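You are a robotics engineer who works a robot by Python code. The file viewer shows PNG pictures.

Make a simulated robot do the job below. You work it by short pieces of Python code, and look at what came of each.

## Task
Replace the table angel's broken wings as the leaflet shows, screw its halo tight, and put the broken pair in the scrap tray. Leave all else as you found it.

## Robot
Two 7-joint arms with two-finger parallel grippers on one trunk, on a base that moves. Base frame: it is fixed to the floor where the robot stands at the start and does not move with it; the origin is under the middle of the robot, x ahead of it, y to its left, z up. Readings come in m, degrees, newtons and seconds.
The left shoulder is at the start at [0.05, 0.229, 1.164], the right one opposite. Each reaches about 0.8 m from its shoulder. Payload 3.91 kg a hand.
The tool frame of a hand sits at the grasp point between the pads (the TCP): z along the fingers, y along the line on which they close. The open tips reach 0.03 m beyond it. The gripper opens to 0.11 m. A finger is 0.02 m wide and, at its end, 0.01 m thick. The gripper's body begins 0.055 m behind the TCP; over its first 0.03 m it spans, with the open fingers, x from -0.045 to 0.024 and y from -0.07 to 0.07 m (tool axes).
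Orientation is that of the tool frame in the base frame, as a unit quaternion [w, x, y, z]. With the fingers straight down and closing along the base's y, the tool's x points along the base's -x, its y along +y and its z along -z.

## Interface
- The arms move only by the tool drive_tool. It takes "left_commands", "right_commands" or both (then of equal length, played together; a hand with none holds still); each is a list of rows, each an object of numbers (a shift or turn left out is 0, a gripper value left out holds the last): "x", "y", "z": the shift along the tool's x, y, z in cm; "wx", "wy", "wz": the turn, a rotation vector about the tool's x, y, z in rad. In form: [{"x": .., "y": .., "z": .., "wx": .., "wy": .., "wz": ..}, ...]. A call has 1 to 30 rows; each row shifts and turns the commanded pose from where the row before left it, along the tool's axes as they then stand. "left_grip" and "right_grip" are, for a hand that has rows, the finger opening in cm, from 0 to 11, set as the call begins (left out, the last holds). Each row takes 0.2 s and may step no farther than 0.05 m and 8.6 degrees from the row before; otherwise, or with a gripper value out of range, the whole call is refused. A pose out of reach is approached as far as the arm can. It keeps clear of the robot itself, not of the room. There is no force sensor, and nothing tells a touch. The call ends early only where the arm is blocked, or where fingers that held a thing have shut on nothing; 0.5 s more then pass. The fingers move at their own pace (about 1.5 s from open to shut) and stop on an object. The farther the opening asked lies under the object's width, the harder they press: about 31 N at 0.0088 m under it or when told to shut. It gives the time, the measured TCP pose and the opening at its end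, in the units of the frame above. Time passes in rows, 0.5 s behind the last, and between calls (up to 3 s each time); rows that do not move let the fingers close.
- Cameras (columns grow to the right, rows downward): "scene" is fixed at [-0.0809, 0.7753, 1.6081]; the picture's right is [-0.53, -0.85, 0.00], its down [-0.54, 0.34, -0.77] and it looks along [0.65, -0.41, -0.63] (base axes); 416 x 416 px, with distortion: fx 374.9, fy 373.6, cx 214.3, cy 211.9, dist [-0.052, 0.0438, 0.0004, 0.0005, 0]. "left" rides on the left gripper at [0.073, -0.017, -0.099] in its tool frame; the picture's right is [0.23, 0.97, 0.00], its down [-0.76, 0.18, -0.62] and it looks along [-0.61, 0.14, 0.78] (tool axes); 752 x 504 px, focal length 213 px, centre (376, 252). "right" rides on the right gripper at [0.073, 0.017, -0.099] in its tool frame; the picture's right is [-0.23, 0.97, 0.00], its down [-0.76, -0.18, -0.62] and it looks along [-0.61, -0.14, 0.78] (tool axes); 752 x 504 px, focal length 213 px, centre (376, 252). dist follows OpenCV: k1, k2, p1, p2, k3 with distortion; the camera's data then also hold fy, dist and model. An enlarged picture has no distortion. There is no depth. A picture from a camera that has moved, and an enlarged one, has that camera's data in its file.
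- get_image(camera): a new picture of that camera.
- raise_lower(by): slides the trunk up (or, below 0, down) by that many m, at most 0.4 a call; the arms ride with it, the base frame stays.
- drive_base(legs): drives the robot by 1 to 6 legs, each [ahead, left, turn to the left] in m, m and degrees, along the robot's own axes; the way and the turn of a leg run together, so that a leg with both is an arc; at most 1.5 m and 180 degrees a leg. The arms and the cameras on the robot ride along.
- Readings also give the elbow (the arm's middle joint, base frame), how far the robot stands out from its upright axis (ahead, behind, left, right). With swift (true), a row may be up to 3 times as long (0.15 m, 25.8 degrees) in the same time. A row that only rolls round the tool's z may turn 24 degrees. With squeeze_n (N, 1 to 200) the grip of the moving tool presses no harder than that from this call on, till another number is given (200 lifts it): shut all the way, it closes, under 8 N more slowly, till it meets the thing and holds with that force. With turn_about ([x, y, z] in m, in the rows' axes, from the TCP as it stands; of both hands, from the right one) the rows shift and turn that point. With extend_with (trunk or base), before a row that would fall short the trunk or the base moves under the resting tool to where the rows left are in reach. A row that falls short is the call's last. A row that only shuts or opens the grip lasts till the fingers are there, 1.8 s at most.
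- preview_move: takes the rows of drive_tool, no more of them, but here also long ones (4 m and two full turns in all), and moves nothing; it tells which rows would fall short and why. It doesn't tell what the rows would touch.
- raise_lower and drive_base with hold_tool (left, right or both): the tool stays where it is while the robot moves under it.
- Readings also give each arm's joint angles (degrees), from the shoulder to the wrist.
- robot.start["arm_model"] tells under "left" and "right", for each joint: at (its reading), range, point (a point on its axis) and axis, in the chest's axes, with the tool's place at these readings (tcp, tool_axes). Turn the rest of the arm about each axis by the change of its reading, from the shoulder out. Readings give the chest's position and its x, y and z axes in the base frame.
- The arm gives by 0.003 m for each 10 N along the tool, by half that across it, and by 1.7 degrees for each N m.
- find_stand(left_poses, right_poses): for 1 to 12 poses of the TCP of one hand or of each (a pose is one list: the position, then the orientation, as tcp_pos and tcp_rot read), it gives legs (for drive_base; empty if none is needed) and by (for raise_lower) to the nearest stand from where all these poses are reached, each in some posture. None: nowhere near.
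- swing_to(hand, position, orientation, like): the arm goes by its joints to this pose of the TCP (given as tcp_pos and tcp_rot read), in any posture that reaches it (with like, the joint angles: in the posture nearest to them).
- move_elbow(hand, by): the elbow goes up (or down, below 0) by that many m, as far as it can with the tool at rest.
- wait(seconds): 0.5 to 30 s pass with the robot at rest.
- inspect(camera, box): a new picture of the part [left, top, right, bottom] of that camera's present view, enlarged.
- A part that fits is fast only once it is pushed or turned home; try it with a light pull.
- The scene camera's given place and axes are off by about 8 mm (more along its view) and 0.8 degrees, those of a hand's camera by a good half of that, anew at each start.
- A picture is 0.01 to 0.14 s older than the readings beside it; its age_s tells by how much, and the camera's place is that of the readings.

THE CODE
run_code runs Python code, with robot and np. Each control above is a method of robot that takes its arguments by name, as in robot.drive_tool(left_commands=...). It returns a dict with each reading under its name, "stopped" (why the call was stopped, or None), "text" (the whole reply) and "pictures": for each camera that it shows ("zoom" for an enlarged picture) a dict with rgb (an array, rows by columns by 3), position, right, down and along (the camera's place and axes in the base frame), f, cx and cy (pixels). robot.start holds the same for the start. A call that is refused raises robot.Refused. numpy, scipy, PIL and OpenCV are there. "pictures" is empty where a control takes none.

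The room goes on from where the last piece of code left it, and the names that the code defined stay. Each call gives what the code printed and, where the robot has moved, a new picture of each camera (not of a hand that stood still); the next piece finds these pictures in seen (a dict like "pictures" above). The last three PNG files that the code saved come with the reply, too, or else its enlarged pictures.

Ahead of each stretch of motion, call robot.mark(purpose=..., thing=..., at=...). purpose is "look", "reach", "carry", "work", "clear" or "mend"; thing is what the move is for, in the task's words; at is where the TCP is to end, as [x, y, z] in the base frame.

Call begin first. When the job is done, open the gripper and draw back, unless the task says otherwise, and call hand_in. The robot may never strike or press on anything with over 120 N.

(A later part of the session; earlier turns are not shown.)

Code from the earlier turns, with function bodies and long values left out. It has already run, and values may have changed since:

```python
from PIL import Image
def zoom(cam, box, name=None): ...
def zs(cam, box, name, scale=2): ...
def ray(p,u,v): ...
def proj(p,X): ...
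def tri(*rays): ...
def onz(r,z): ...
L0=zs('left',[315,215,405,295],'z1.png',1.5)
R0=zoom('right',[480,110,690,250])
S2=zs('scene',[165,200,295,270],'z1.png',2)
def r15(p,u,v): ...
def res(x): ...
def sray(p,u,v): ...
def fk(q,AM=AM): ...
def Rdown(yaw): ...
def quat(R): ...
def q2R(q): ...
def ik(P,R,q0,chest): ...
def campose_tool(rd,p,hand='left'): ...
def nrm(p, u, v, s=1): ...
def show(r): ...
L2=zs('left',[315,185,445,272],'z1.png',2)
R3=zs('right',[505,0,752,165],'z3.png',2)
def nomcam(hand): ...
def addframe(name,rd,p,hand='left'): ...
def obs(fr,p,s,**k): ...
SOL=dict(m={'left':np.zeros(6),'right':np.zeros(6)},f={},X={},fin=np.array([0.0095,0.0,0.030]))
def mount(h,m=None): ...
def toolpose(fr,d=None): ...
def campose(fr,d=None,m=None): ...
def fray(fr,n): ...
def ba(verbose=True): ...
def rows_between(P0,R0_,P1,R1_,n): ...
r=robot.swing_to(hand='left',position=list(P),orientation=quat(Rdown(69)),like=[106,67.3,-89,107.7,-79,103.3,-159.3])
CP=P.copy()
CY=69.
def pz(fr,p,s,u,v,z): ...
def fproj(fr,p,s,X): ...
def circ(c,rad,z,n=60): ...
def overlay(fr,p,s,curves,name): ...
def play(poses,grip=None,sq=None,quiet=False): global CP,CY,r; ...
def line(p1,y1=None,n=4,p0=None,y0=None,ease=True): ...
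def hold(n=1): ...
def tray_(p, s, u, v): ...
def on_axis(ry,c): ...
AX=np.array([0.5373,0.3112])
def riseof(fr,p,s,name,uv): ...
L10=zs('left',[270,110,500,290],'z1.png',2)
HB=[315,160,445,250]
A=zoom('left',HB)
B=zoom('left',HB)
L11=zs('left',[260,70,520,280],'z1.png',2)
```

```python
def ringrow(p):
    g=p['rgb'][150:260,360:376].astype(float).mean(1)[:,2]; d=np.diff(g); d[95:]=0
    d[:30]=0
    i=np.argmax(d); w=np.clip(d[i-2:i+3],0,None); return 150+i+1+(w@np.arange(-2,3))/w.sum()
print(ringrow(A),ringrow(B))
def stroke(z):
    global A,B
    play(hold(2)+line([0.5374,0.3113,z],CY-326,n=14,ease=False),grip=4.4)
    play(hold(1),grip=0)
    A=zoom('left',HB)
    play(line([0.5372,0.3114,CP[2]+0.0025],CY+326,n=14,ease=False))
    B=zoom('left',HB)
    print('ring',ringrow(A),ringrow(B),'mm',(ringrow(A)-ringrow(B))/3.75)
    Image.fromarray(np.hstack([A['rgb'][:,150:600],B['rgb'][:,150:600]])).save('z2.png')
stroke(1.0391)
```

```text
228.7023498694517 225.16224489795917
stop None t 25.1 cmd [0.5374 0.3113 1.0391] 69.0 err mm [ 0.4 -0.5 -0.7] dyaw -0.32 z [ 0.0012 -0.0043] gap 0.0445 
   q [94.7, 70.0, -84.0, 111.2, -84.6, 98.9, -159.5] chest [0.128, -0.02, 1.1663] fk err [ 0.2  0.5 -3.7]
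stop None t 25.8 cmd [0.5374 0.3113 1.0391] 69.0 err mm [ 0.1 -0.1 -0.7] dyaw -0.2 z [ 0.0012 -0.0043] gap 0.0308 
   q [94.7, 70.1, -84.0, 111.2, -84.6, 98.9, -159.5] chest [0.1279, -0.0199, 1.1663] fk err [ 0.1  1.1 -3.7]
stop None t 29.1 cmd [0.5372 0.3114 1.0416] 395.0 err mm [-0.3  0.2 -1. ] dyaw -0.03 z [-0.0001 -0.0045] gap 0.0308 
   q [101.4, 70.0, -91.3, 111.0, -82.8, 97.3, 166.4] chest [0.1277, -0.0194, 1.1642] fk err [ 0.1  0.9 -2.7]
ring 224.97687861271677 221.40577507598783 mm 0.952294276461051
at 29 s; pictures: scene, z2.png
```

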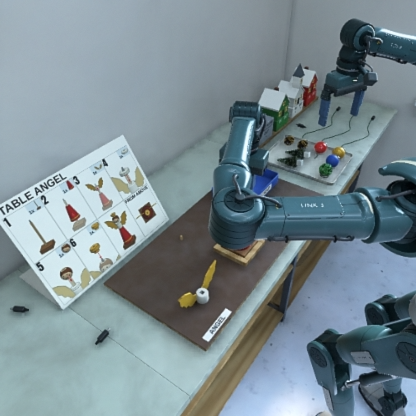

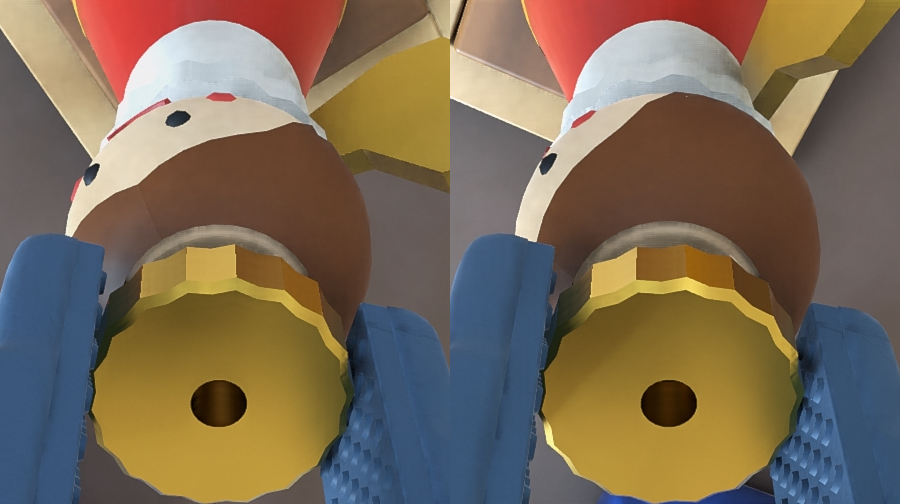

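```python
stroke(1.0402)
```

```text
stop None t 32.9 cmd [0.5374 0.3113 1.0402] 69.0 err mm [-0.8  0.6  0.3] dyaw -0.32 z [-0.0007 -0.0039] gap 0.0439 
   q [95.7, 70.1, -84.5, 111.1, -84.0, 99.2, -159.7] chest [0.1275, -0.0195, 1.1641] fk err [-0.5  1.1 -1.2]
stop None t 33.7 cmd [0.5374 0.3113 1.0402] 69.0 err mm [-0.8  0.5  0.2] dyaw -0.32 z [-0.0007 -0.0039] gap 0.0306 
   q [95.7, 70.1, -84.6, 111.1, -84.0, 99.2, -159.6] chest [0.1275, -0.0196, 1.1641] fk err [-0.8  1.2 -1.7]
stop None t 37.2 cmd [0.5372 0.3114 1.0427] 395.0 err mm [ 0.7 -0.2 -0.6] dyaw -0.18 z [-0.0026  0.0036] gap 0.0306 
   q [101.9, 69.7, -91.5, 110.8, -82.6, 97.8, 166.3] chest [0.1277, -0.0194, 1.164] fk err [ 0.2  0.7 -1.5]
ring 227.82602339181287 225.04718875502007 mm 0.7410225698114118
at 37 s; pictures: scene, z2.png
```

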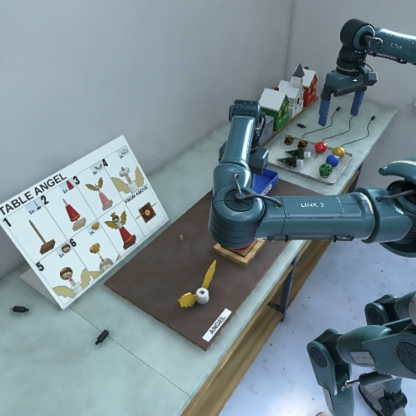

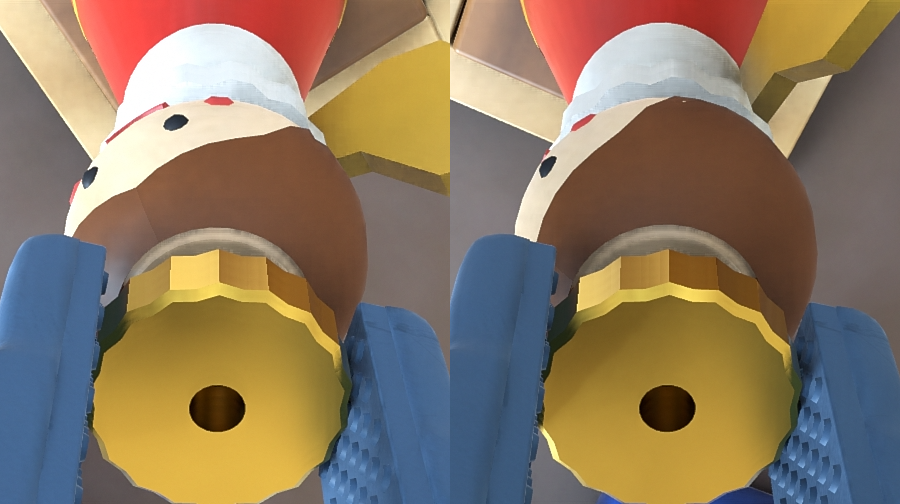

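```python
stroke(1.0414)
```

```text
stop None t 41.1 cmd [0.5374 0.3113 1.0414] 69.0 err mm [ 0.7  0.4 -0.3] dyaw -0.32 z [ 0.0036 -0.0027] gap 0.0442 
   q [96.0, 70.0, -85.3, 111.2, -84.3, 98.7, -159.5] chest [0.1298, -0.0194, 1.1673] fk err [ 0.2  0.6 -4.7]
stop None t 41.8 cmd [0.5374 0.3113 1.0414] 69.0 err mm [ 0.5  0.1 -0.2] dyaw -0.32 z [ 0.0036 -0.0027] gap 0.0307 
   q [96.0, 70.0, -85.2, 111.3, -84.4, 98.7, -159.4] chest [0.1299, -0.0193, 1.1673] fk err [ 0.3  0.4 -4.3]
stop None t 45.2 cmd [0.5372 0.3114 1.0439] 395.0 err mm [0.5 0.4 1.6] dyaw -0.28 z [0.0036 0.0026] gap 0.0307 
   q [103.3, 69.9, -92.7, 111.1, -82.3, 97.4, 166.4] chest [0.1284, -0.0188, 1.1641] fk err [-0.3  0.6 -0.5]
ring 220.4421888790821 207.79923518164435 mm 3.3714543193167326
at 45 s; pictures: scene, z2.png
```

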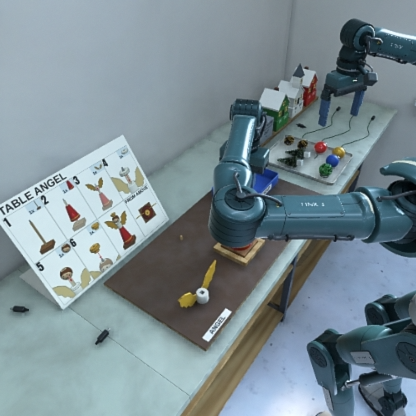

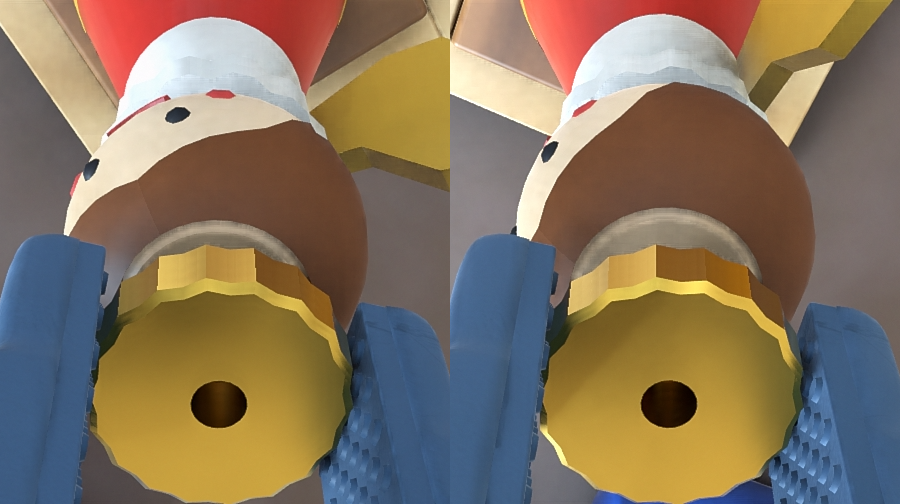

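```python
HALO_IN=B
obs('L1',L2,2,jbnl=(891,32),jbnr=(428,115)); obs('R1',R3,2,jbnr=(73,447),jbfr=(172,815)); obs('S',S2,2,jbnl=(517,617),jbnr=(637,475)); obs('L0',L0,1.5,jbnl=(692,111),jbnr=(360,163)); obs('R0',R0,1.5,jbnr=(81,260),jbfr=(163,479))
ba(False); print([SOL['X'][k] for k in ['jbnl','jbnr','jbfr']])
YA=24.16; nn=np.array([np.cos(np.radians(YA)),np.sin(np.radians(YA))]); uu=np.array([-nn[1],nn[0]])
def NU(n,u,z): return np.r_[AX+n*nn+u*uu,z]
PK=dict(collar=NU(.11,.145,0)[:2],head=NU(.11,.198,0)[:2],halo=NU(.11,.25,0)[:2]); print(PK)
H=SOL['X']['halo'];z=H[2]
cur=[circ(H,.016,z-.001),circ(H,.016,z-.0095),circ(H,.013,z-.018),circ(H,.022,z-.037),circ(H,.019,z-.056),circ(H,.019,z-.065),circ(H,.016,z-.094)]
overlay('R1',R3,2,cur,'z1.png')
pts=[CP,CP+[0,0,.03],np.r_[PK['halo'],1.0],np.r_[PK['halo'],0.845]]
print(robot.preview_move(left_commands=sum([rows_between(a,Rdown(CY),b,Rdown(CY),1) for a,b in zip(pts,pts[1:])],[]))['text'])
```

```text
mount [ 2.734  -3.6168 -3.0496 -6.2095 -6.0677 -8.502 ] sd [0.4136 0.2793 0.8257 1.4772 1.6755 1.6817] fin [ 9.6804  0.8549 30.0686] rms 0.589063252024064
bad []
[array([0.4651, 0.3384, 0.8138]), array([0.5097, 0.2396, 0.8127]), array([0.6076, 0.2815, 0.8168])]
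{'collar': array([0.5783, 0.4885]), 'head': array([0.5566, 0.5369]), 'halo': array([0.5353, 0.5843])}
every row is in reach
at 45 s; pictures: scene, z1.png
```

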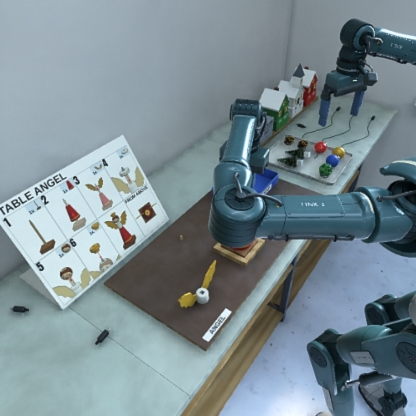

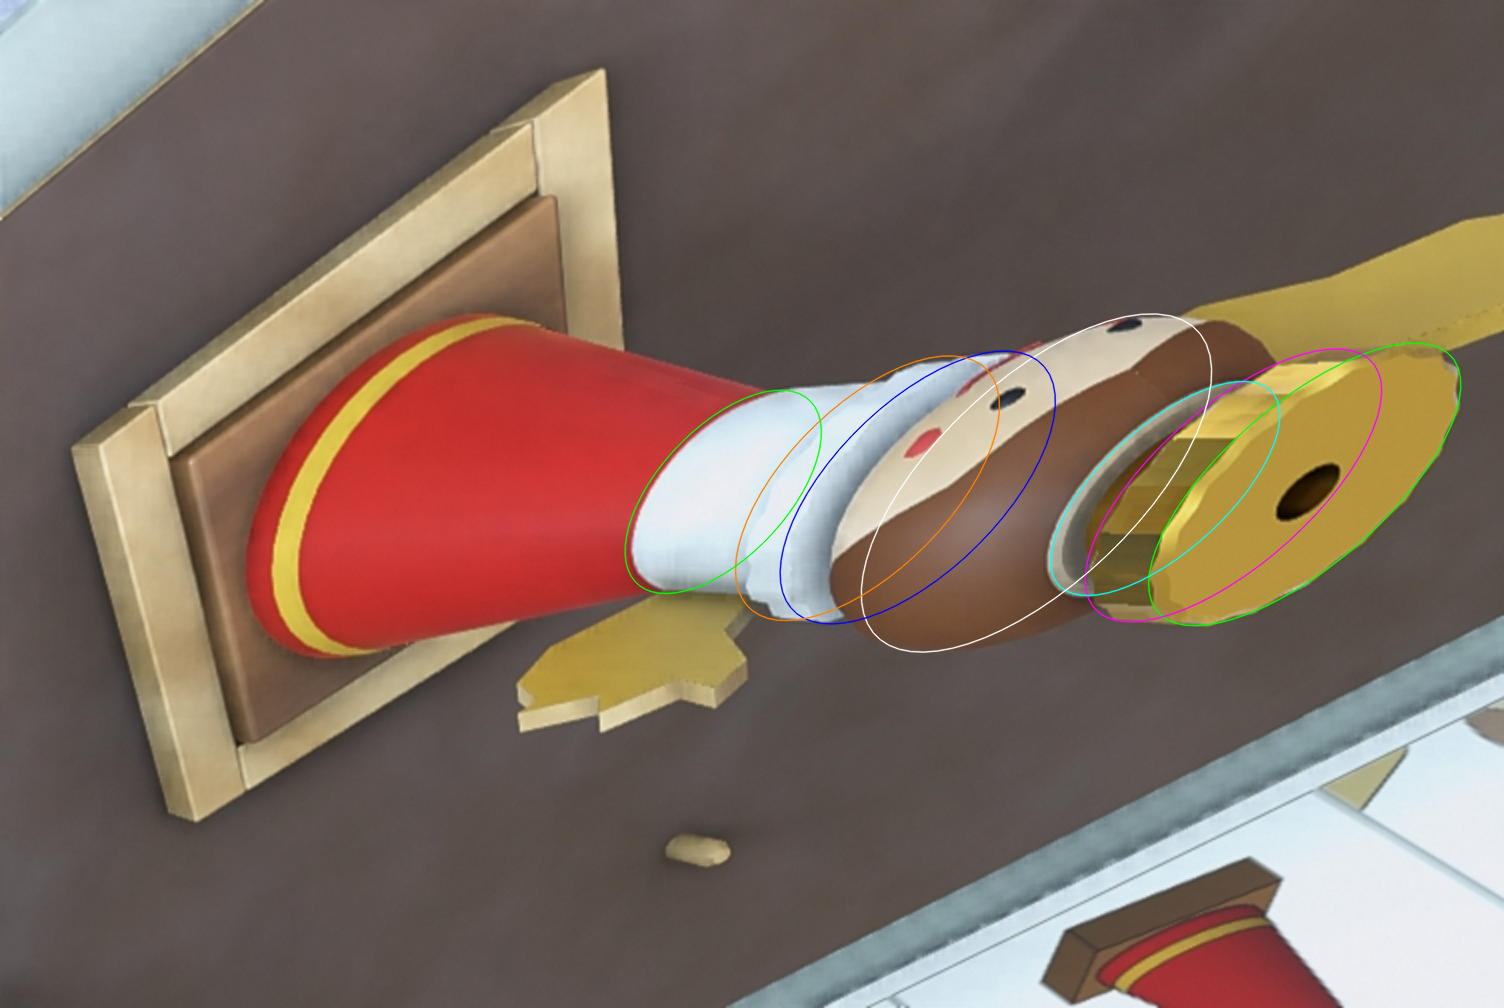

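```python
MAT=0.8112
def path(wps,y1=None,rad=0.04,vmax=0.04,v0=0.012,v1=0.008,acc=0.012,ywin=(0.1,0.85)):
    pts=[CP.copy()]+[np.array(w,float) for w in wps]; D=[pts[0]]
    rads=rad if hasattr(rad,'__len__') else [rad]*len(pts)
    for i in range(1,len(pts)-1):
        a,b,c=pts[i-1:i+2]; la,lc=np.linalg.norm(b-a),np.linalg.norm(c-b)
        ra=min(rads[i-1],la*(0.999 if i==1 else .5)); rc=min(rads[i-1],lc*(0.999 if i==len(pts)-2 else .5))
        s,e=b+(a-b)/la*ra,b+(c-b)/lc*rc
        D+=[(1-t)**2*s+2*t*(1-t)*b+t*t*e for t in np.linspace(0,1,12)]
    D=np.array(D+[pts[-1]]); S=np.r_[0,np.cumsum(np.linalg.norm(np.diff(D,axis=0),axis=1))]; L=S[-1]
    y1=CY if y1 is None else y1
    for n in range(1,31):
        k=np.arange(n); v=np.minimum(vmax,np.minimum(v0+acc*k,v1+acc*k[::-1]))
        f=np.clip(((k+1)/n-ywin[0])/(ywin[1]-ywin[0]),0,1); ys=CY+(y1-CY)*f
        if v.sum()>=L and np.abs(np.diff(np.r_[CY,ys])).max()<=YMAX: break
    else: raise ValueError('too long')
    s=np.cumsum(v)*L/v.sum()
    return [(np.array([np.interp(a,S,D[:,j]) for j in range(3)]),y) for a,y in zip(s,ys)]
YMAX=20
robot.mark(purpose='carry',thing='halo',at=[*PK['halo'],0.844])
play(line(CP+[0,0,0.014],n=3))
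L12=zs('left',[260,70,520,280],'z1.png',1.5)
```

```text
stop None t 46.3 cmd [0.5372 0.3114 1.0579] 395.0 err mm [ 1.  -0.1  0.3] dyaw -0.18 z [0.0036 0.0026] gap 0.0307 
   q [104.5, 69.5, -91.6, 110.4, -81.2, 99.4, 166.5] chest [0.1284, -0.0188, 1.1641] fk err [-0.2  1.2 -0.6]
at 46 s; pictures: scene, left, z1.png
```

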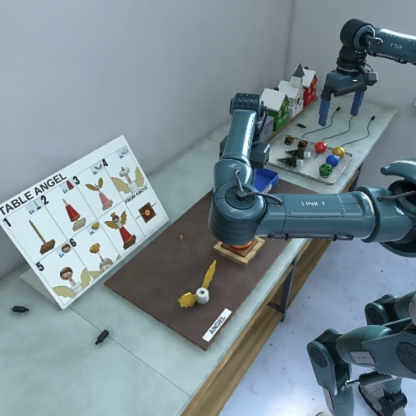

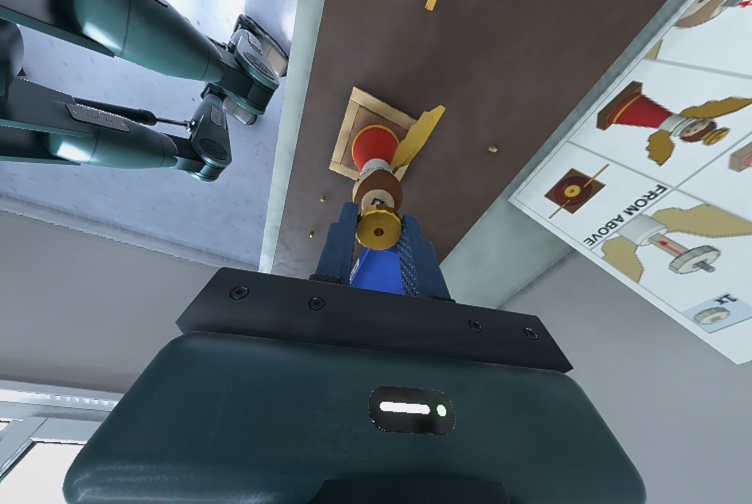

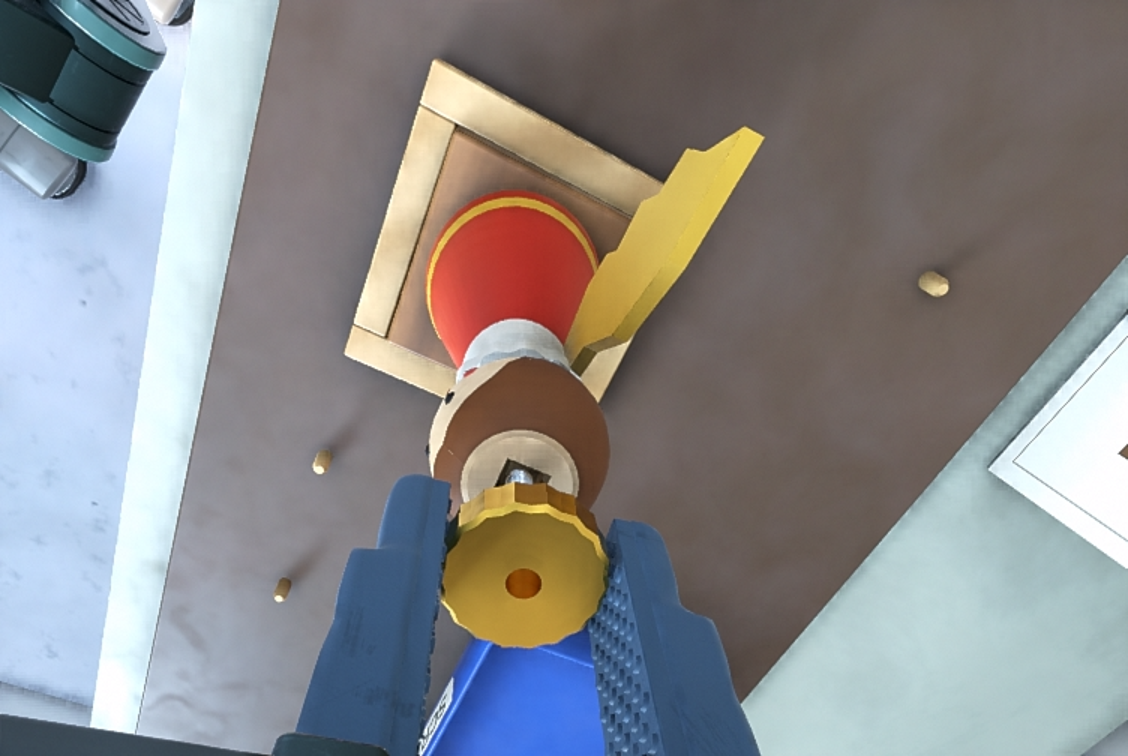

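```python
HALO_ABOVE=zoom('left',HB)
pp=path([CP+[0,0,0.012],[*PK['halo'],1.0],[*PK['halo'],0.8445]],rad=[0.012,0.09],v1=0.005)
print(len(pp)); play(pp)
L13=zs('left',HB,'z1.png',1.5)
Sz=zs('scene',[140,235,210,305],'z2.png',2)
```

```text
14
stop None t 49.4 cmd [0.5353 0.5843 0.8445] 395.0 err mm [-0.2  0.1 -0.5] dyaw -0.18 z [0.0036 0.0026] gap 0.0307 
   q [81.8, 76.8, -105.7, 66.0, -81.7, 67.4, 112.7] chest [0.1289, -0.019, 1.1639] fk err [ 0.4  1.5 -0.2]
at 49 s; pictures: scene, left, z1.png, z2.png
```

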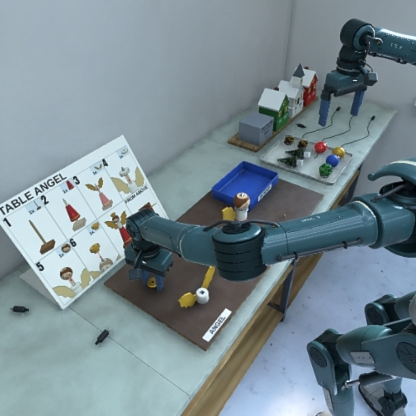

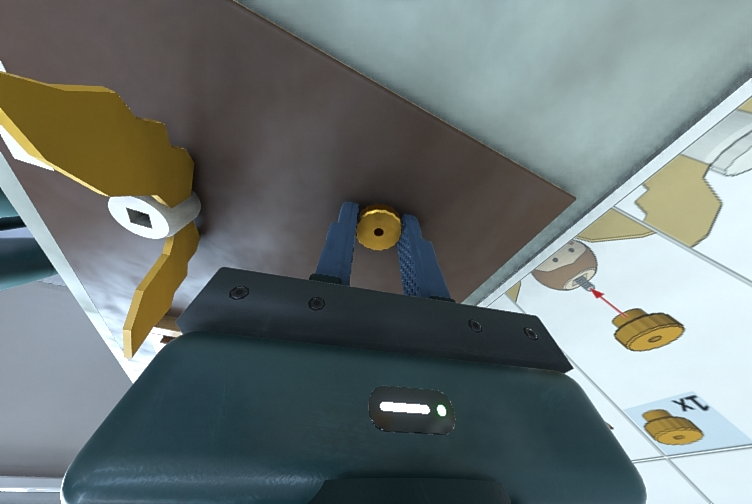

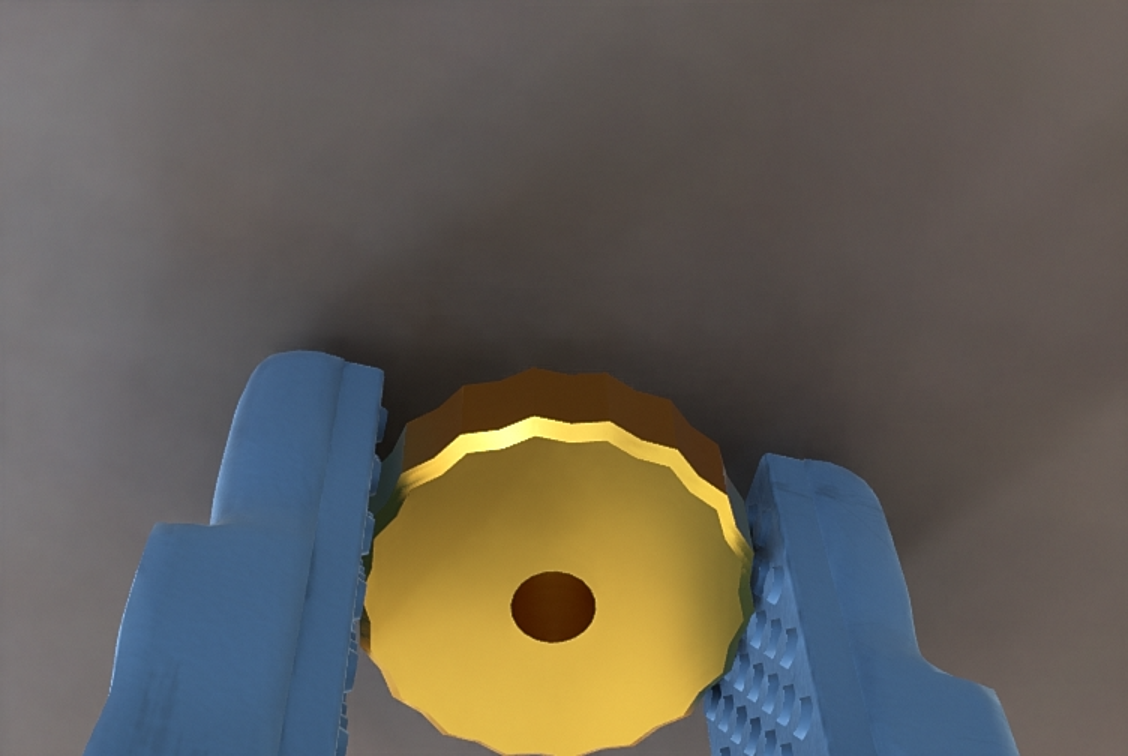

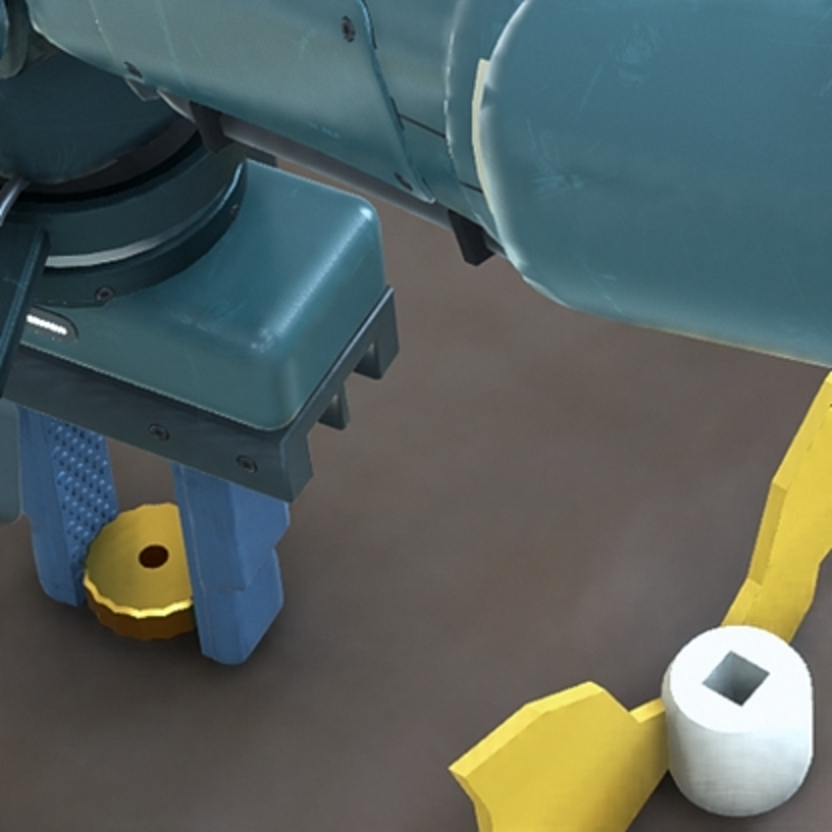

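```python
L14=zs('left',[60,130,260,370],'z2.png',2); addframe('L8',r,L14)
HALO_PARK=(CP.copy(),CY)
robot.mark(purpose='clear',thing='halo',at=list(CP+[0,0,0.03]))
play(hold(1),grip=5.8)
L15=zs('left',HB,'z3.png',1)
robot.mark(purpose='reach',thing='head',at=[*AX,1.006])
pp=path([[*PK['halo'],1.06],[*AX,1.066]],y1=180+YA,rad=[0.12],ywin=(0.2,0.95))
print(len(pp)); play(pp)
L16=zs('left',[230,60,530,260],'z1.png',2); addframe('L9',r,L16)
```

```text
stop None t 50.1 cmd [0.5353 0.5843 0.8445] 395.0 err mm [-0.1 -0.  -0.5] dyaw -0.18 z [0.0036 0.0026] gap 0.0574 
   q [81.8, 76.8, -105.7, 66.0, -81.7, 67.4, 112.7] chest [0.1289, -0.0189, 1.1639] fk err [ 0.4  1.5 -0.2]
14
Traceback (most recent call last):
  File "code32", line 9, in <module>
    print(len(pp)); play(pp)
                    ~~~~^^^^
  File "code17", line 12, in play
    r=robot.drive_tool(**k); CP,CY=p,y
Refused: row 4 steps farther than a row can; nothing moved
at 50 s; pictures: scene, left, z2.png, z3.png
```

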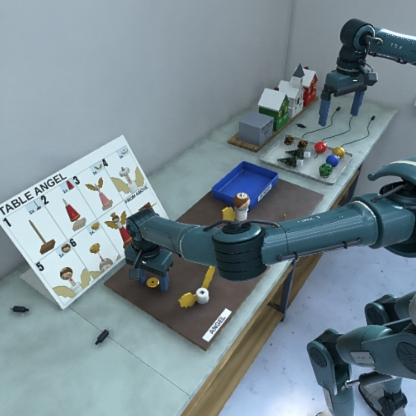

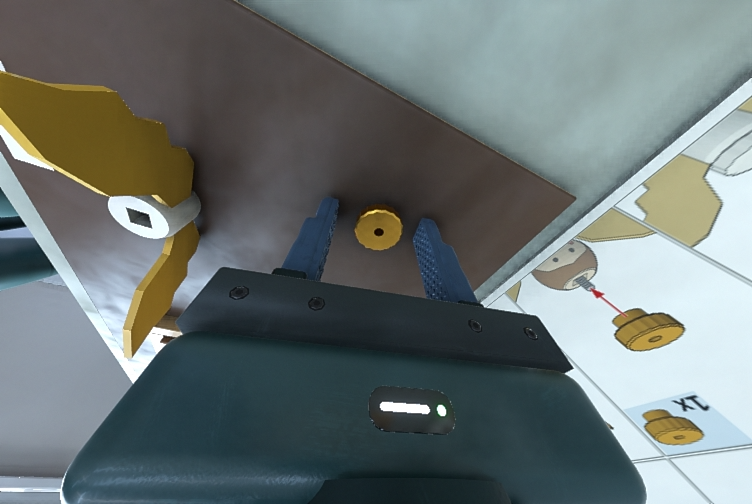

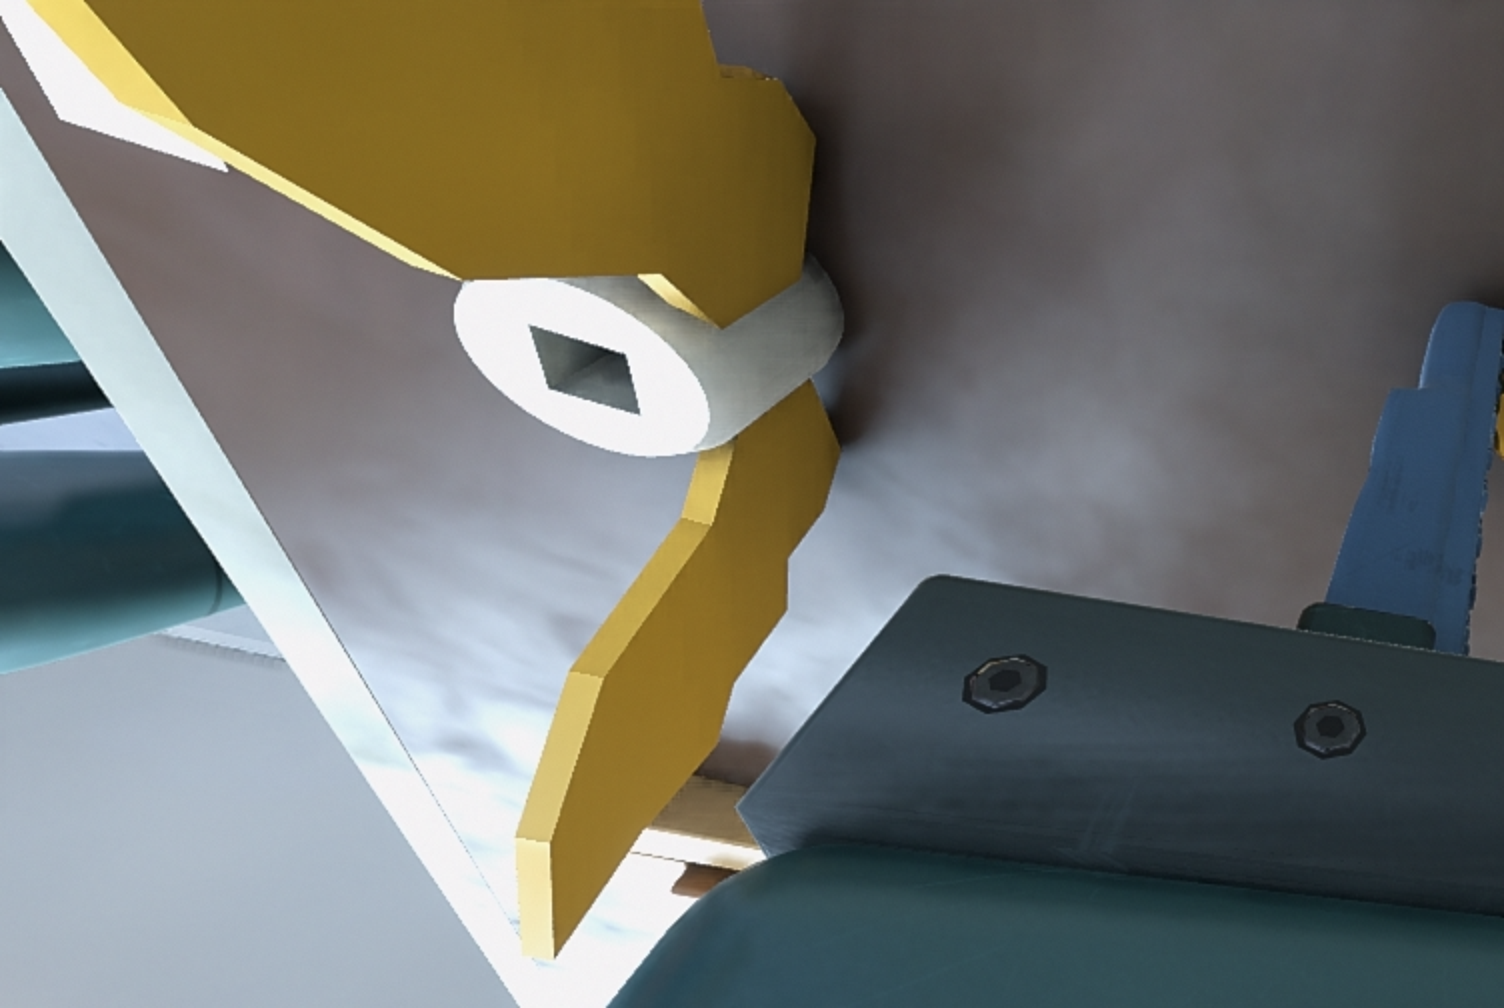

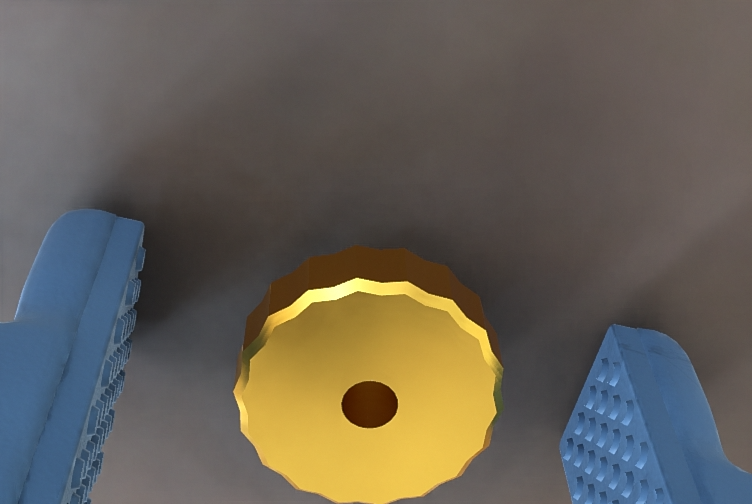

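```python
YMAX=8.4
pp=path([[*PK['halo'],1.06],[*AX,1.066]],y1=180+YA,rad=[0.12],ywin=(0.08,1.0))
print(len(pp)); play(pp)
L16=zs('left',[230,60,530,260],'z1.png',2); addframe('L9',r,L16)
L17=zs('left',[315,140,445,230],'z2.png',2)
```

```text
25
stop None t 55.6 cmd [0.5373 0.3112 1.066 ] 204.2 err mm [-1.4  1.4  0.6] dyaw -0.33 z [-0.0006  0.0028] gap 0.0574 
   q [104.4, 69.2, -89.9, 109.7, -80.5, 101.1, -24.6] chest [0.1288, -0.0188, 1.1637] fk err [-0.3  2.1  0.3]
at 56 s; pictures: scene, left, z1.png, z2.png
```

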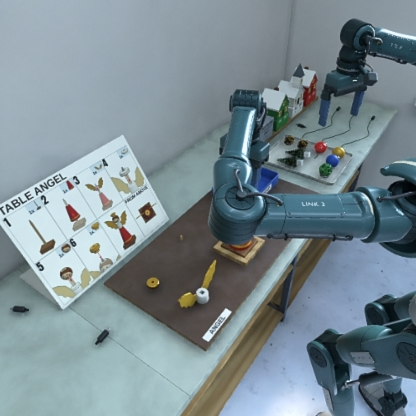

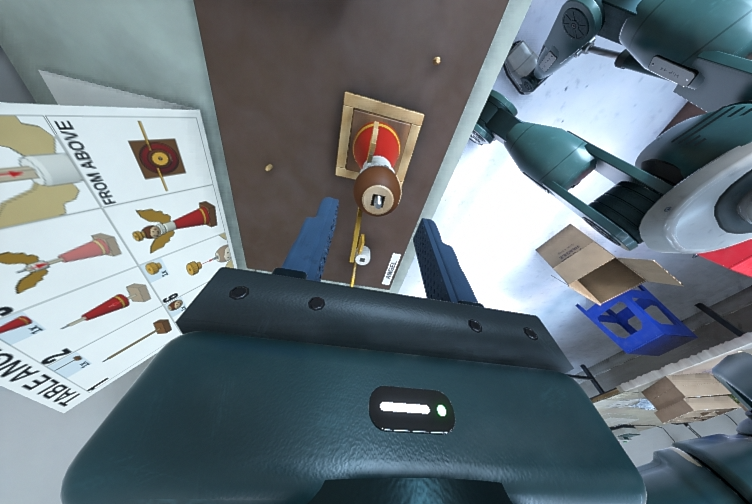

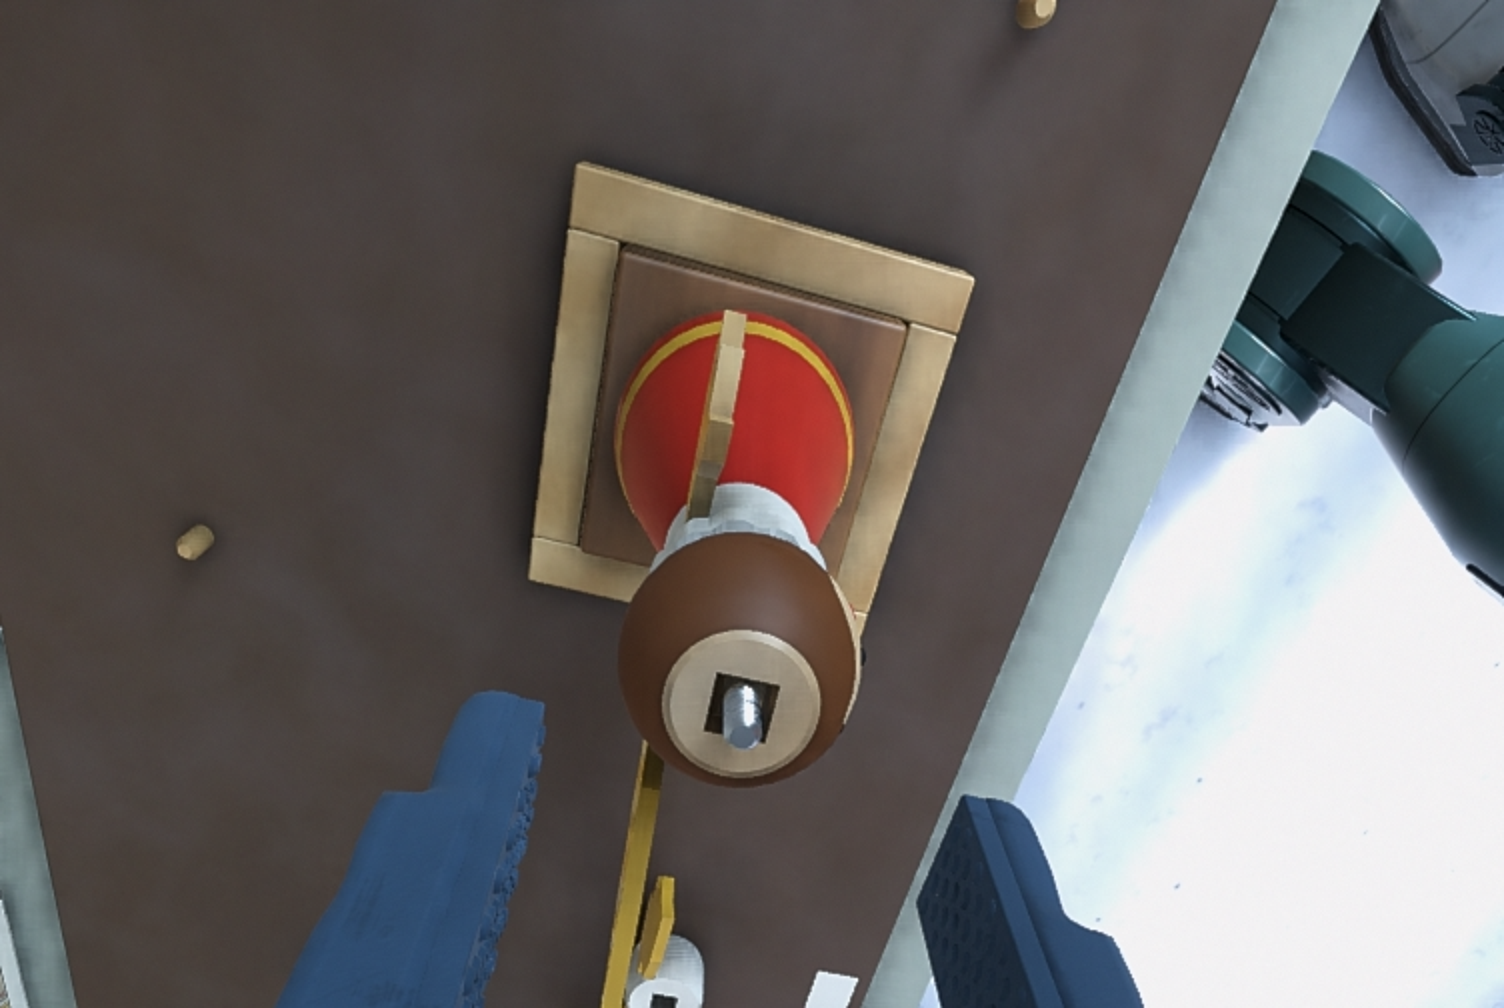

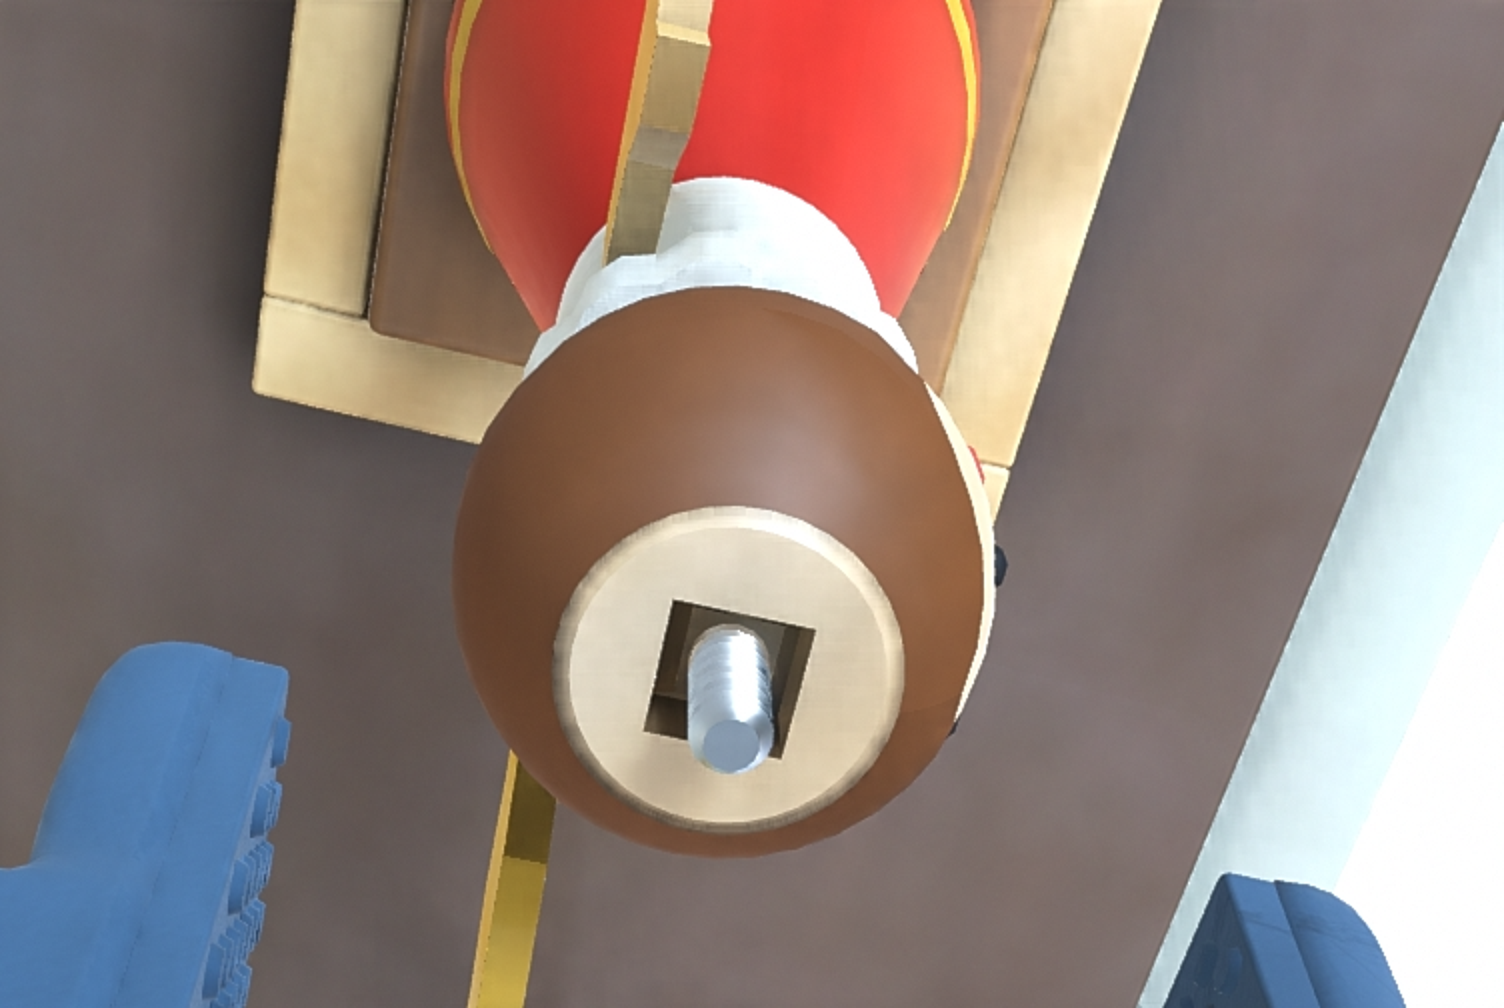

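```python
obs('L8',L14,2,hnl=(528,324),hfl=(626,353),hfr=(641,415),hnr=(549,388),ntR=(538,956))
obs('L9',L16,2,jfr=(577,165),jnr=(975,279),jfl=(528,579),peg1=(1043,11),peg3=(185,550))
ba(False)
def square(fr,p,s,uvs,z):
    Q=np.array([pz(fr,p,s,u,v,z) for u,v in uvs]); c=Q.mean(0)
    E=np.roll(Q,-1,0)-Q; ang=(np.degrees(np.arctan2(E[:,1],E[:,0]))-YA+45)%90-45
    t,R=toolpose(fr); ty=(np.degrees(np.arctan2(R[1,1],R[0,1]))-YA+45)%90-45
    print('centre',c,'sides',np.linalg.norm(E,axis=1)*1000,'ang rel jig',ang.round(1),ang.mean().round(2),'tool yaw rel jig',round(ty,2),'in tool',R.T@(c-t)*1000,'tool',t)
    return c
square('L9',L17,2,[(673,600),(817,630),(780,759),(643,731)],1.004)
print('stud',on_axis(fray('L9',nrm(L17,731,745,2)),AX))
for k in ['hnl','hnr','hfr','hfl','ntR','ntL','halo']: print(k,SOL['X'][k])
```

```text
mount [ 2.7455 -3.671  -3.2055 -6.3913 -5.5756 -8.6476] sd [0.3948 0.2556 0.814  1.2736 1.5223 1.5292] fin [ 9.6898  0.8922 30.0759] rms 0.5882713395040053
bad []
centre [0.5368 0.3113 1.004 ] sides [10.7603 10.6804 10.6118 10.6312] ang rel jig [ 0.8 -0.3  0.5  0.5] 0.36 tool yaw rel jig -0.31 in tool [ 0.4375 -0.0469 61.8742] tool [0.5366 0.3116 1.0659]
stud [0.537  0.3109 1.0151]
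hnl [0.426  0.4977 0.8395]
hnr [0.4304 0.4881 0.8394]
hfr [0.44   0.4923 0.8395]
hfl [0.4357 0.5021 0.8395]
ntR [0.4741 0.4303 0.8831]
ntL [0.4121 0.5691 0.8834]
halo [0.5371 0.3113 1.0219]
at 56 s; pictures: none, as the robot has not moved
```

```python
tgt=CP+Rdown(CY)@np.array([0.0003,0,0]); tgt[2]=1.004
play(line(tgt,CY+0.4,n=5))
play(hold(1),grip=0,sq=25)
HB2=[300,170,460,277]
HEAD_IN=zs('left',HB2,'z1.png',2); addframe('L10',r,HEAD_IN); HEAD_SEAT=(CP.copy(),CY)
```

```text
stop None t 57.0 cmd [0.5374 0.3109 1.004 ] 204.6 err mm [-1.3 -0.6  1. ] dyaw -0.06 z [-0.0023  0.0038] gap 0.0574 
   q [97.3, 70.6, -92.7, 112.2, -86.2, 93.1, -23.8] chest [0.1289, -0.0189, 1.1637] fk err [-0.5  1.1  1.1]
stop None t 58.0 cmd [0.5374 0.3109 1.004 ] 204.6 err mm [-1.4 -0.4  0.8] dyaw -0.06 z [-0.0023  0.0038] gap 0.0413 
   q [97.2, 70.6, -92.7, 112.2, -86.3, 93.1, -23.8] chest [0.129, -0.0189, 1.1637] fk err [-0.6  1.4  0.5]
at 58 s; pictures: scene, left, z1.png
```

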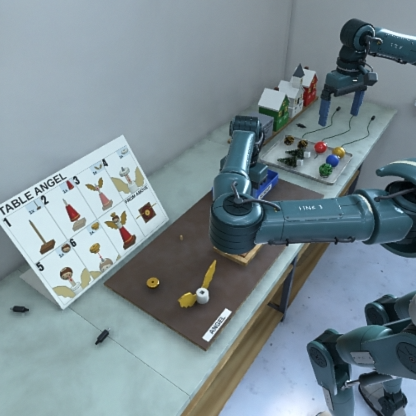

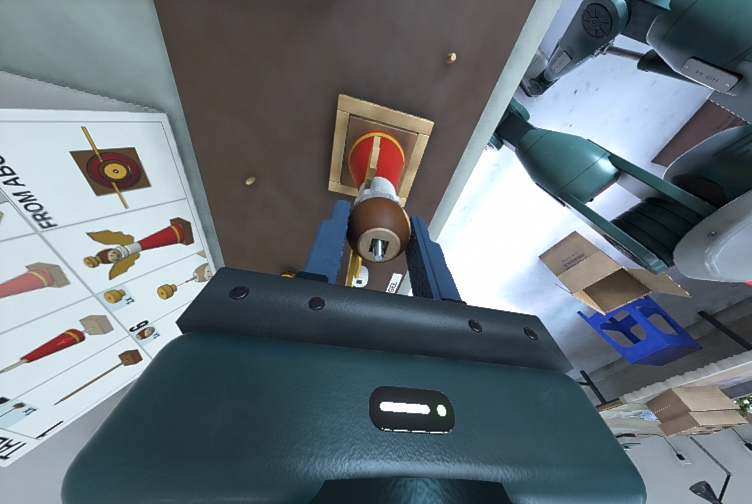

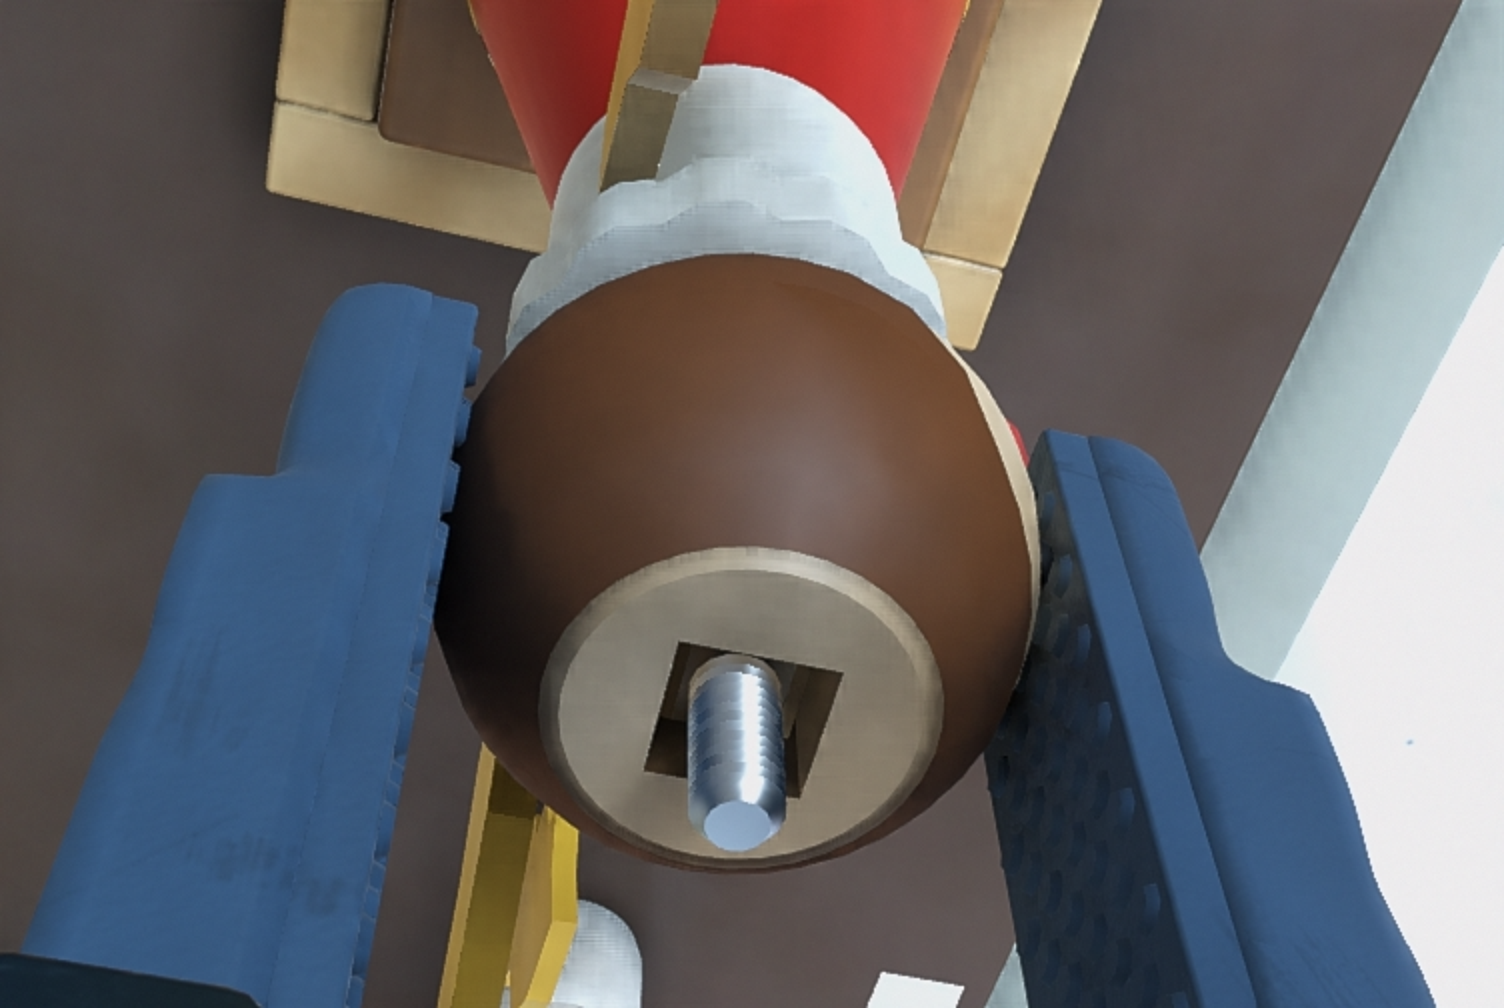

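```python
def sq_tool(p,s,uvs,side=0.0106):
    """pose of a horizontal square in the tool frame from its size"""
    def Q(z): return np.array([onz(tray_(p,s,u,v),z) for u,v in uvs])
    a=mount('left')[0][2]; q=Q(0); m=np.linalg.norm(np.roll(q,-1,0)-q,axis=1).mean()
    z=a+(0-a)*side/m; q=Q(z); E=np.roll(q,-1,0)-q
    ang=-((np.degrees(np.arctan2(E[:,1],E[:,0]))+45)%90-45)
    print('tool centre',q.mean(0)*1000,'sides',np.linalg.norm(E,axis=1)*1000,'yaw rel tool',ang.round(1),ang.mean().round(2))
HEAD_UV=[(679,641),(844,672),(799,797),(643,770)]
sq_tool(HEAD_IN,2,HEAD_UV); square('L10',HEAD_IN,2,HEAD_UV,1.004)
robot.mark(purpose='carry',thing='head',at=[*PK['head'],0.847])
play(line(CP+[-0.0001,0.0001,0.012],n=3))
_=zs('left',[260,70,520,280],'z1.png',1.5)
```

```text
tool centre [ 0.0771 -0.1043 -0.1469] sides [10.6671 10.558  10.558  10.6169] yaw rel tool [ 0.4 -0.5  0.8  0.1] 0.19
centre [0.5369 0.3108 1.004 ] sides [10.6977 10.6292 10.5935 10.6892] ang rel jig [ 0.8 -0.1  1.1  0.5] 0.57 tool yaw rel jig 0.34 in tool [-0.1659 -0.0387  0.179 ] tool [0.5369 0.3106 1.0042]
stop None t 59.1 cmd [0.5373 0.311  1.016 ] 204.6 err mm [-0.  -0.   0.7] dyaw -0.06 z [-0.0034  0.0022] gap 0.0409 
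   q [98.2, 70.3, -91.7, 111.8, -85.2, 94.8, -23.8] chest [0.1289, -0.0189, 1.1637] fk err [-0.   0.9  0.3]
at 59 s; pictures: scene, left, z1.png
```

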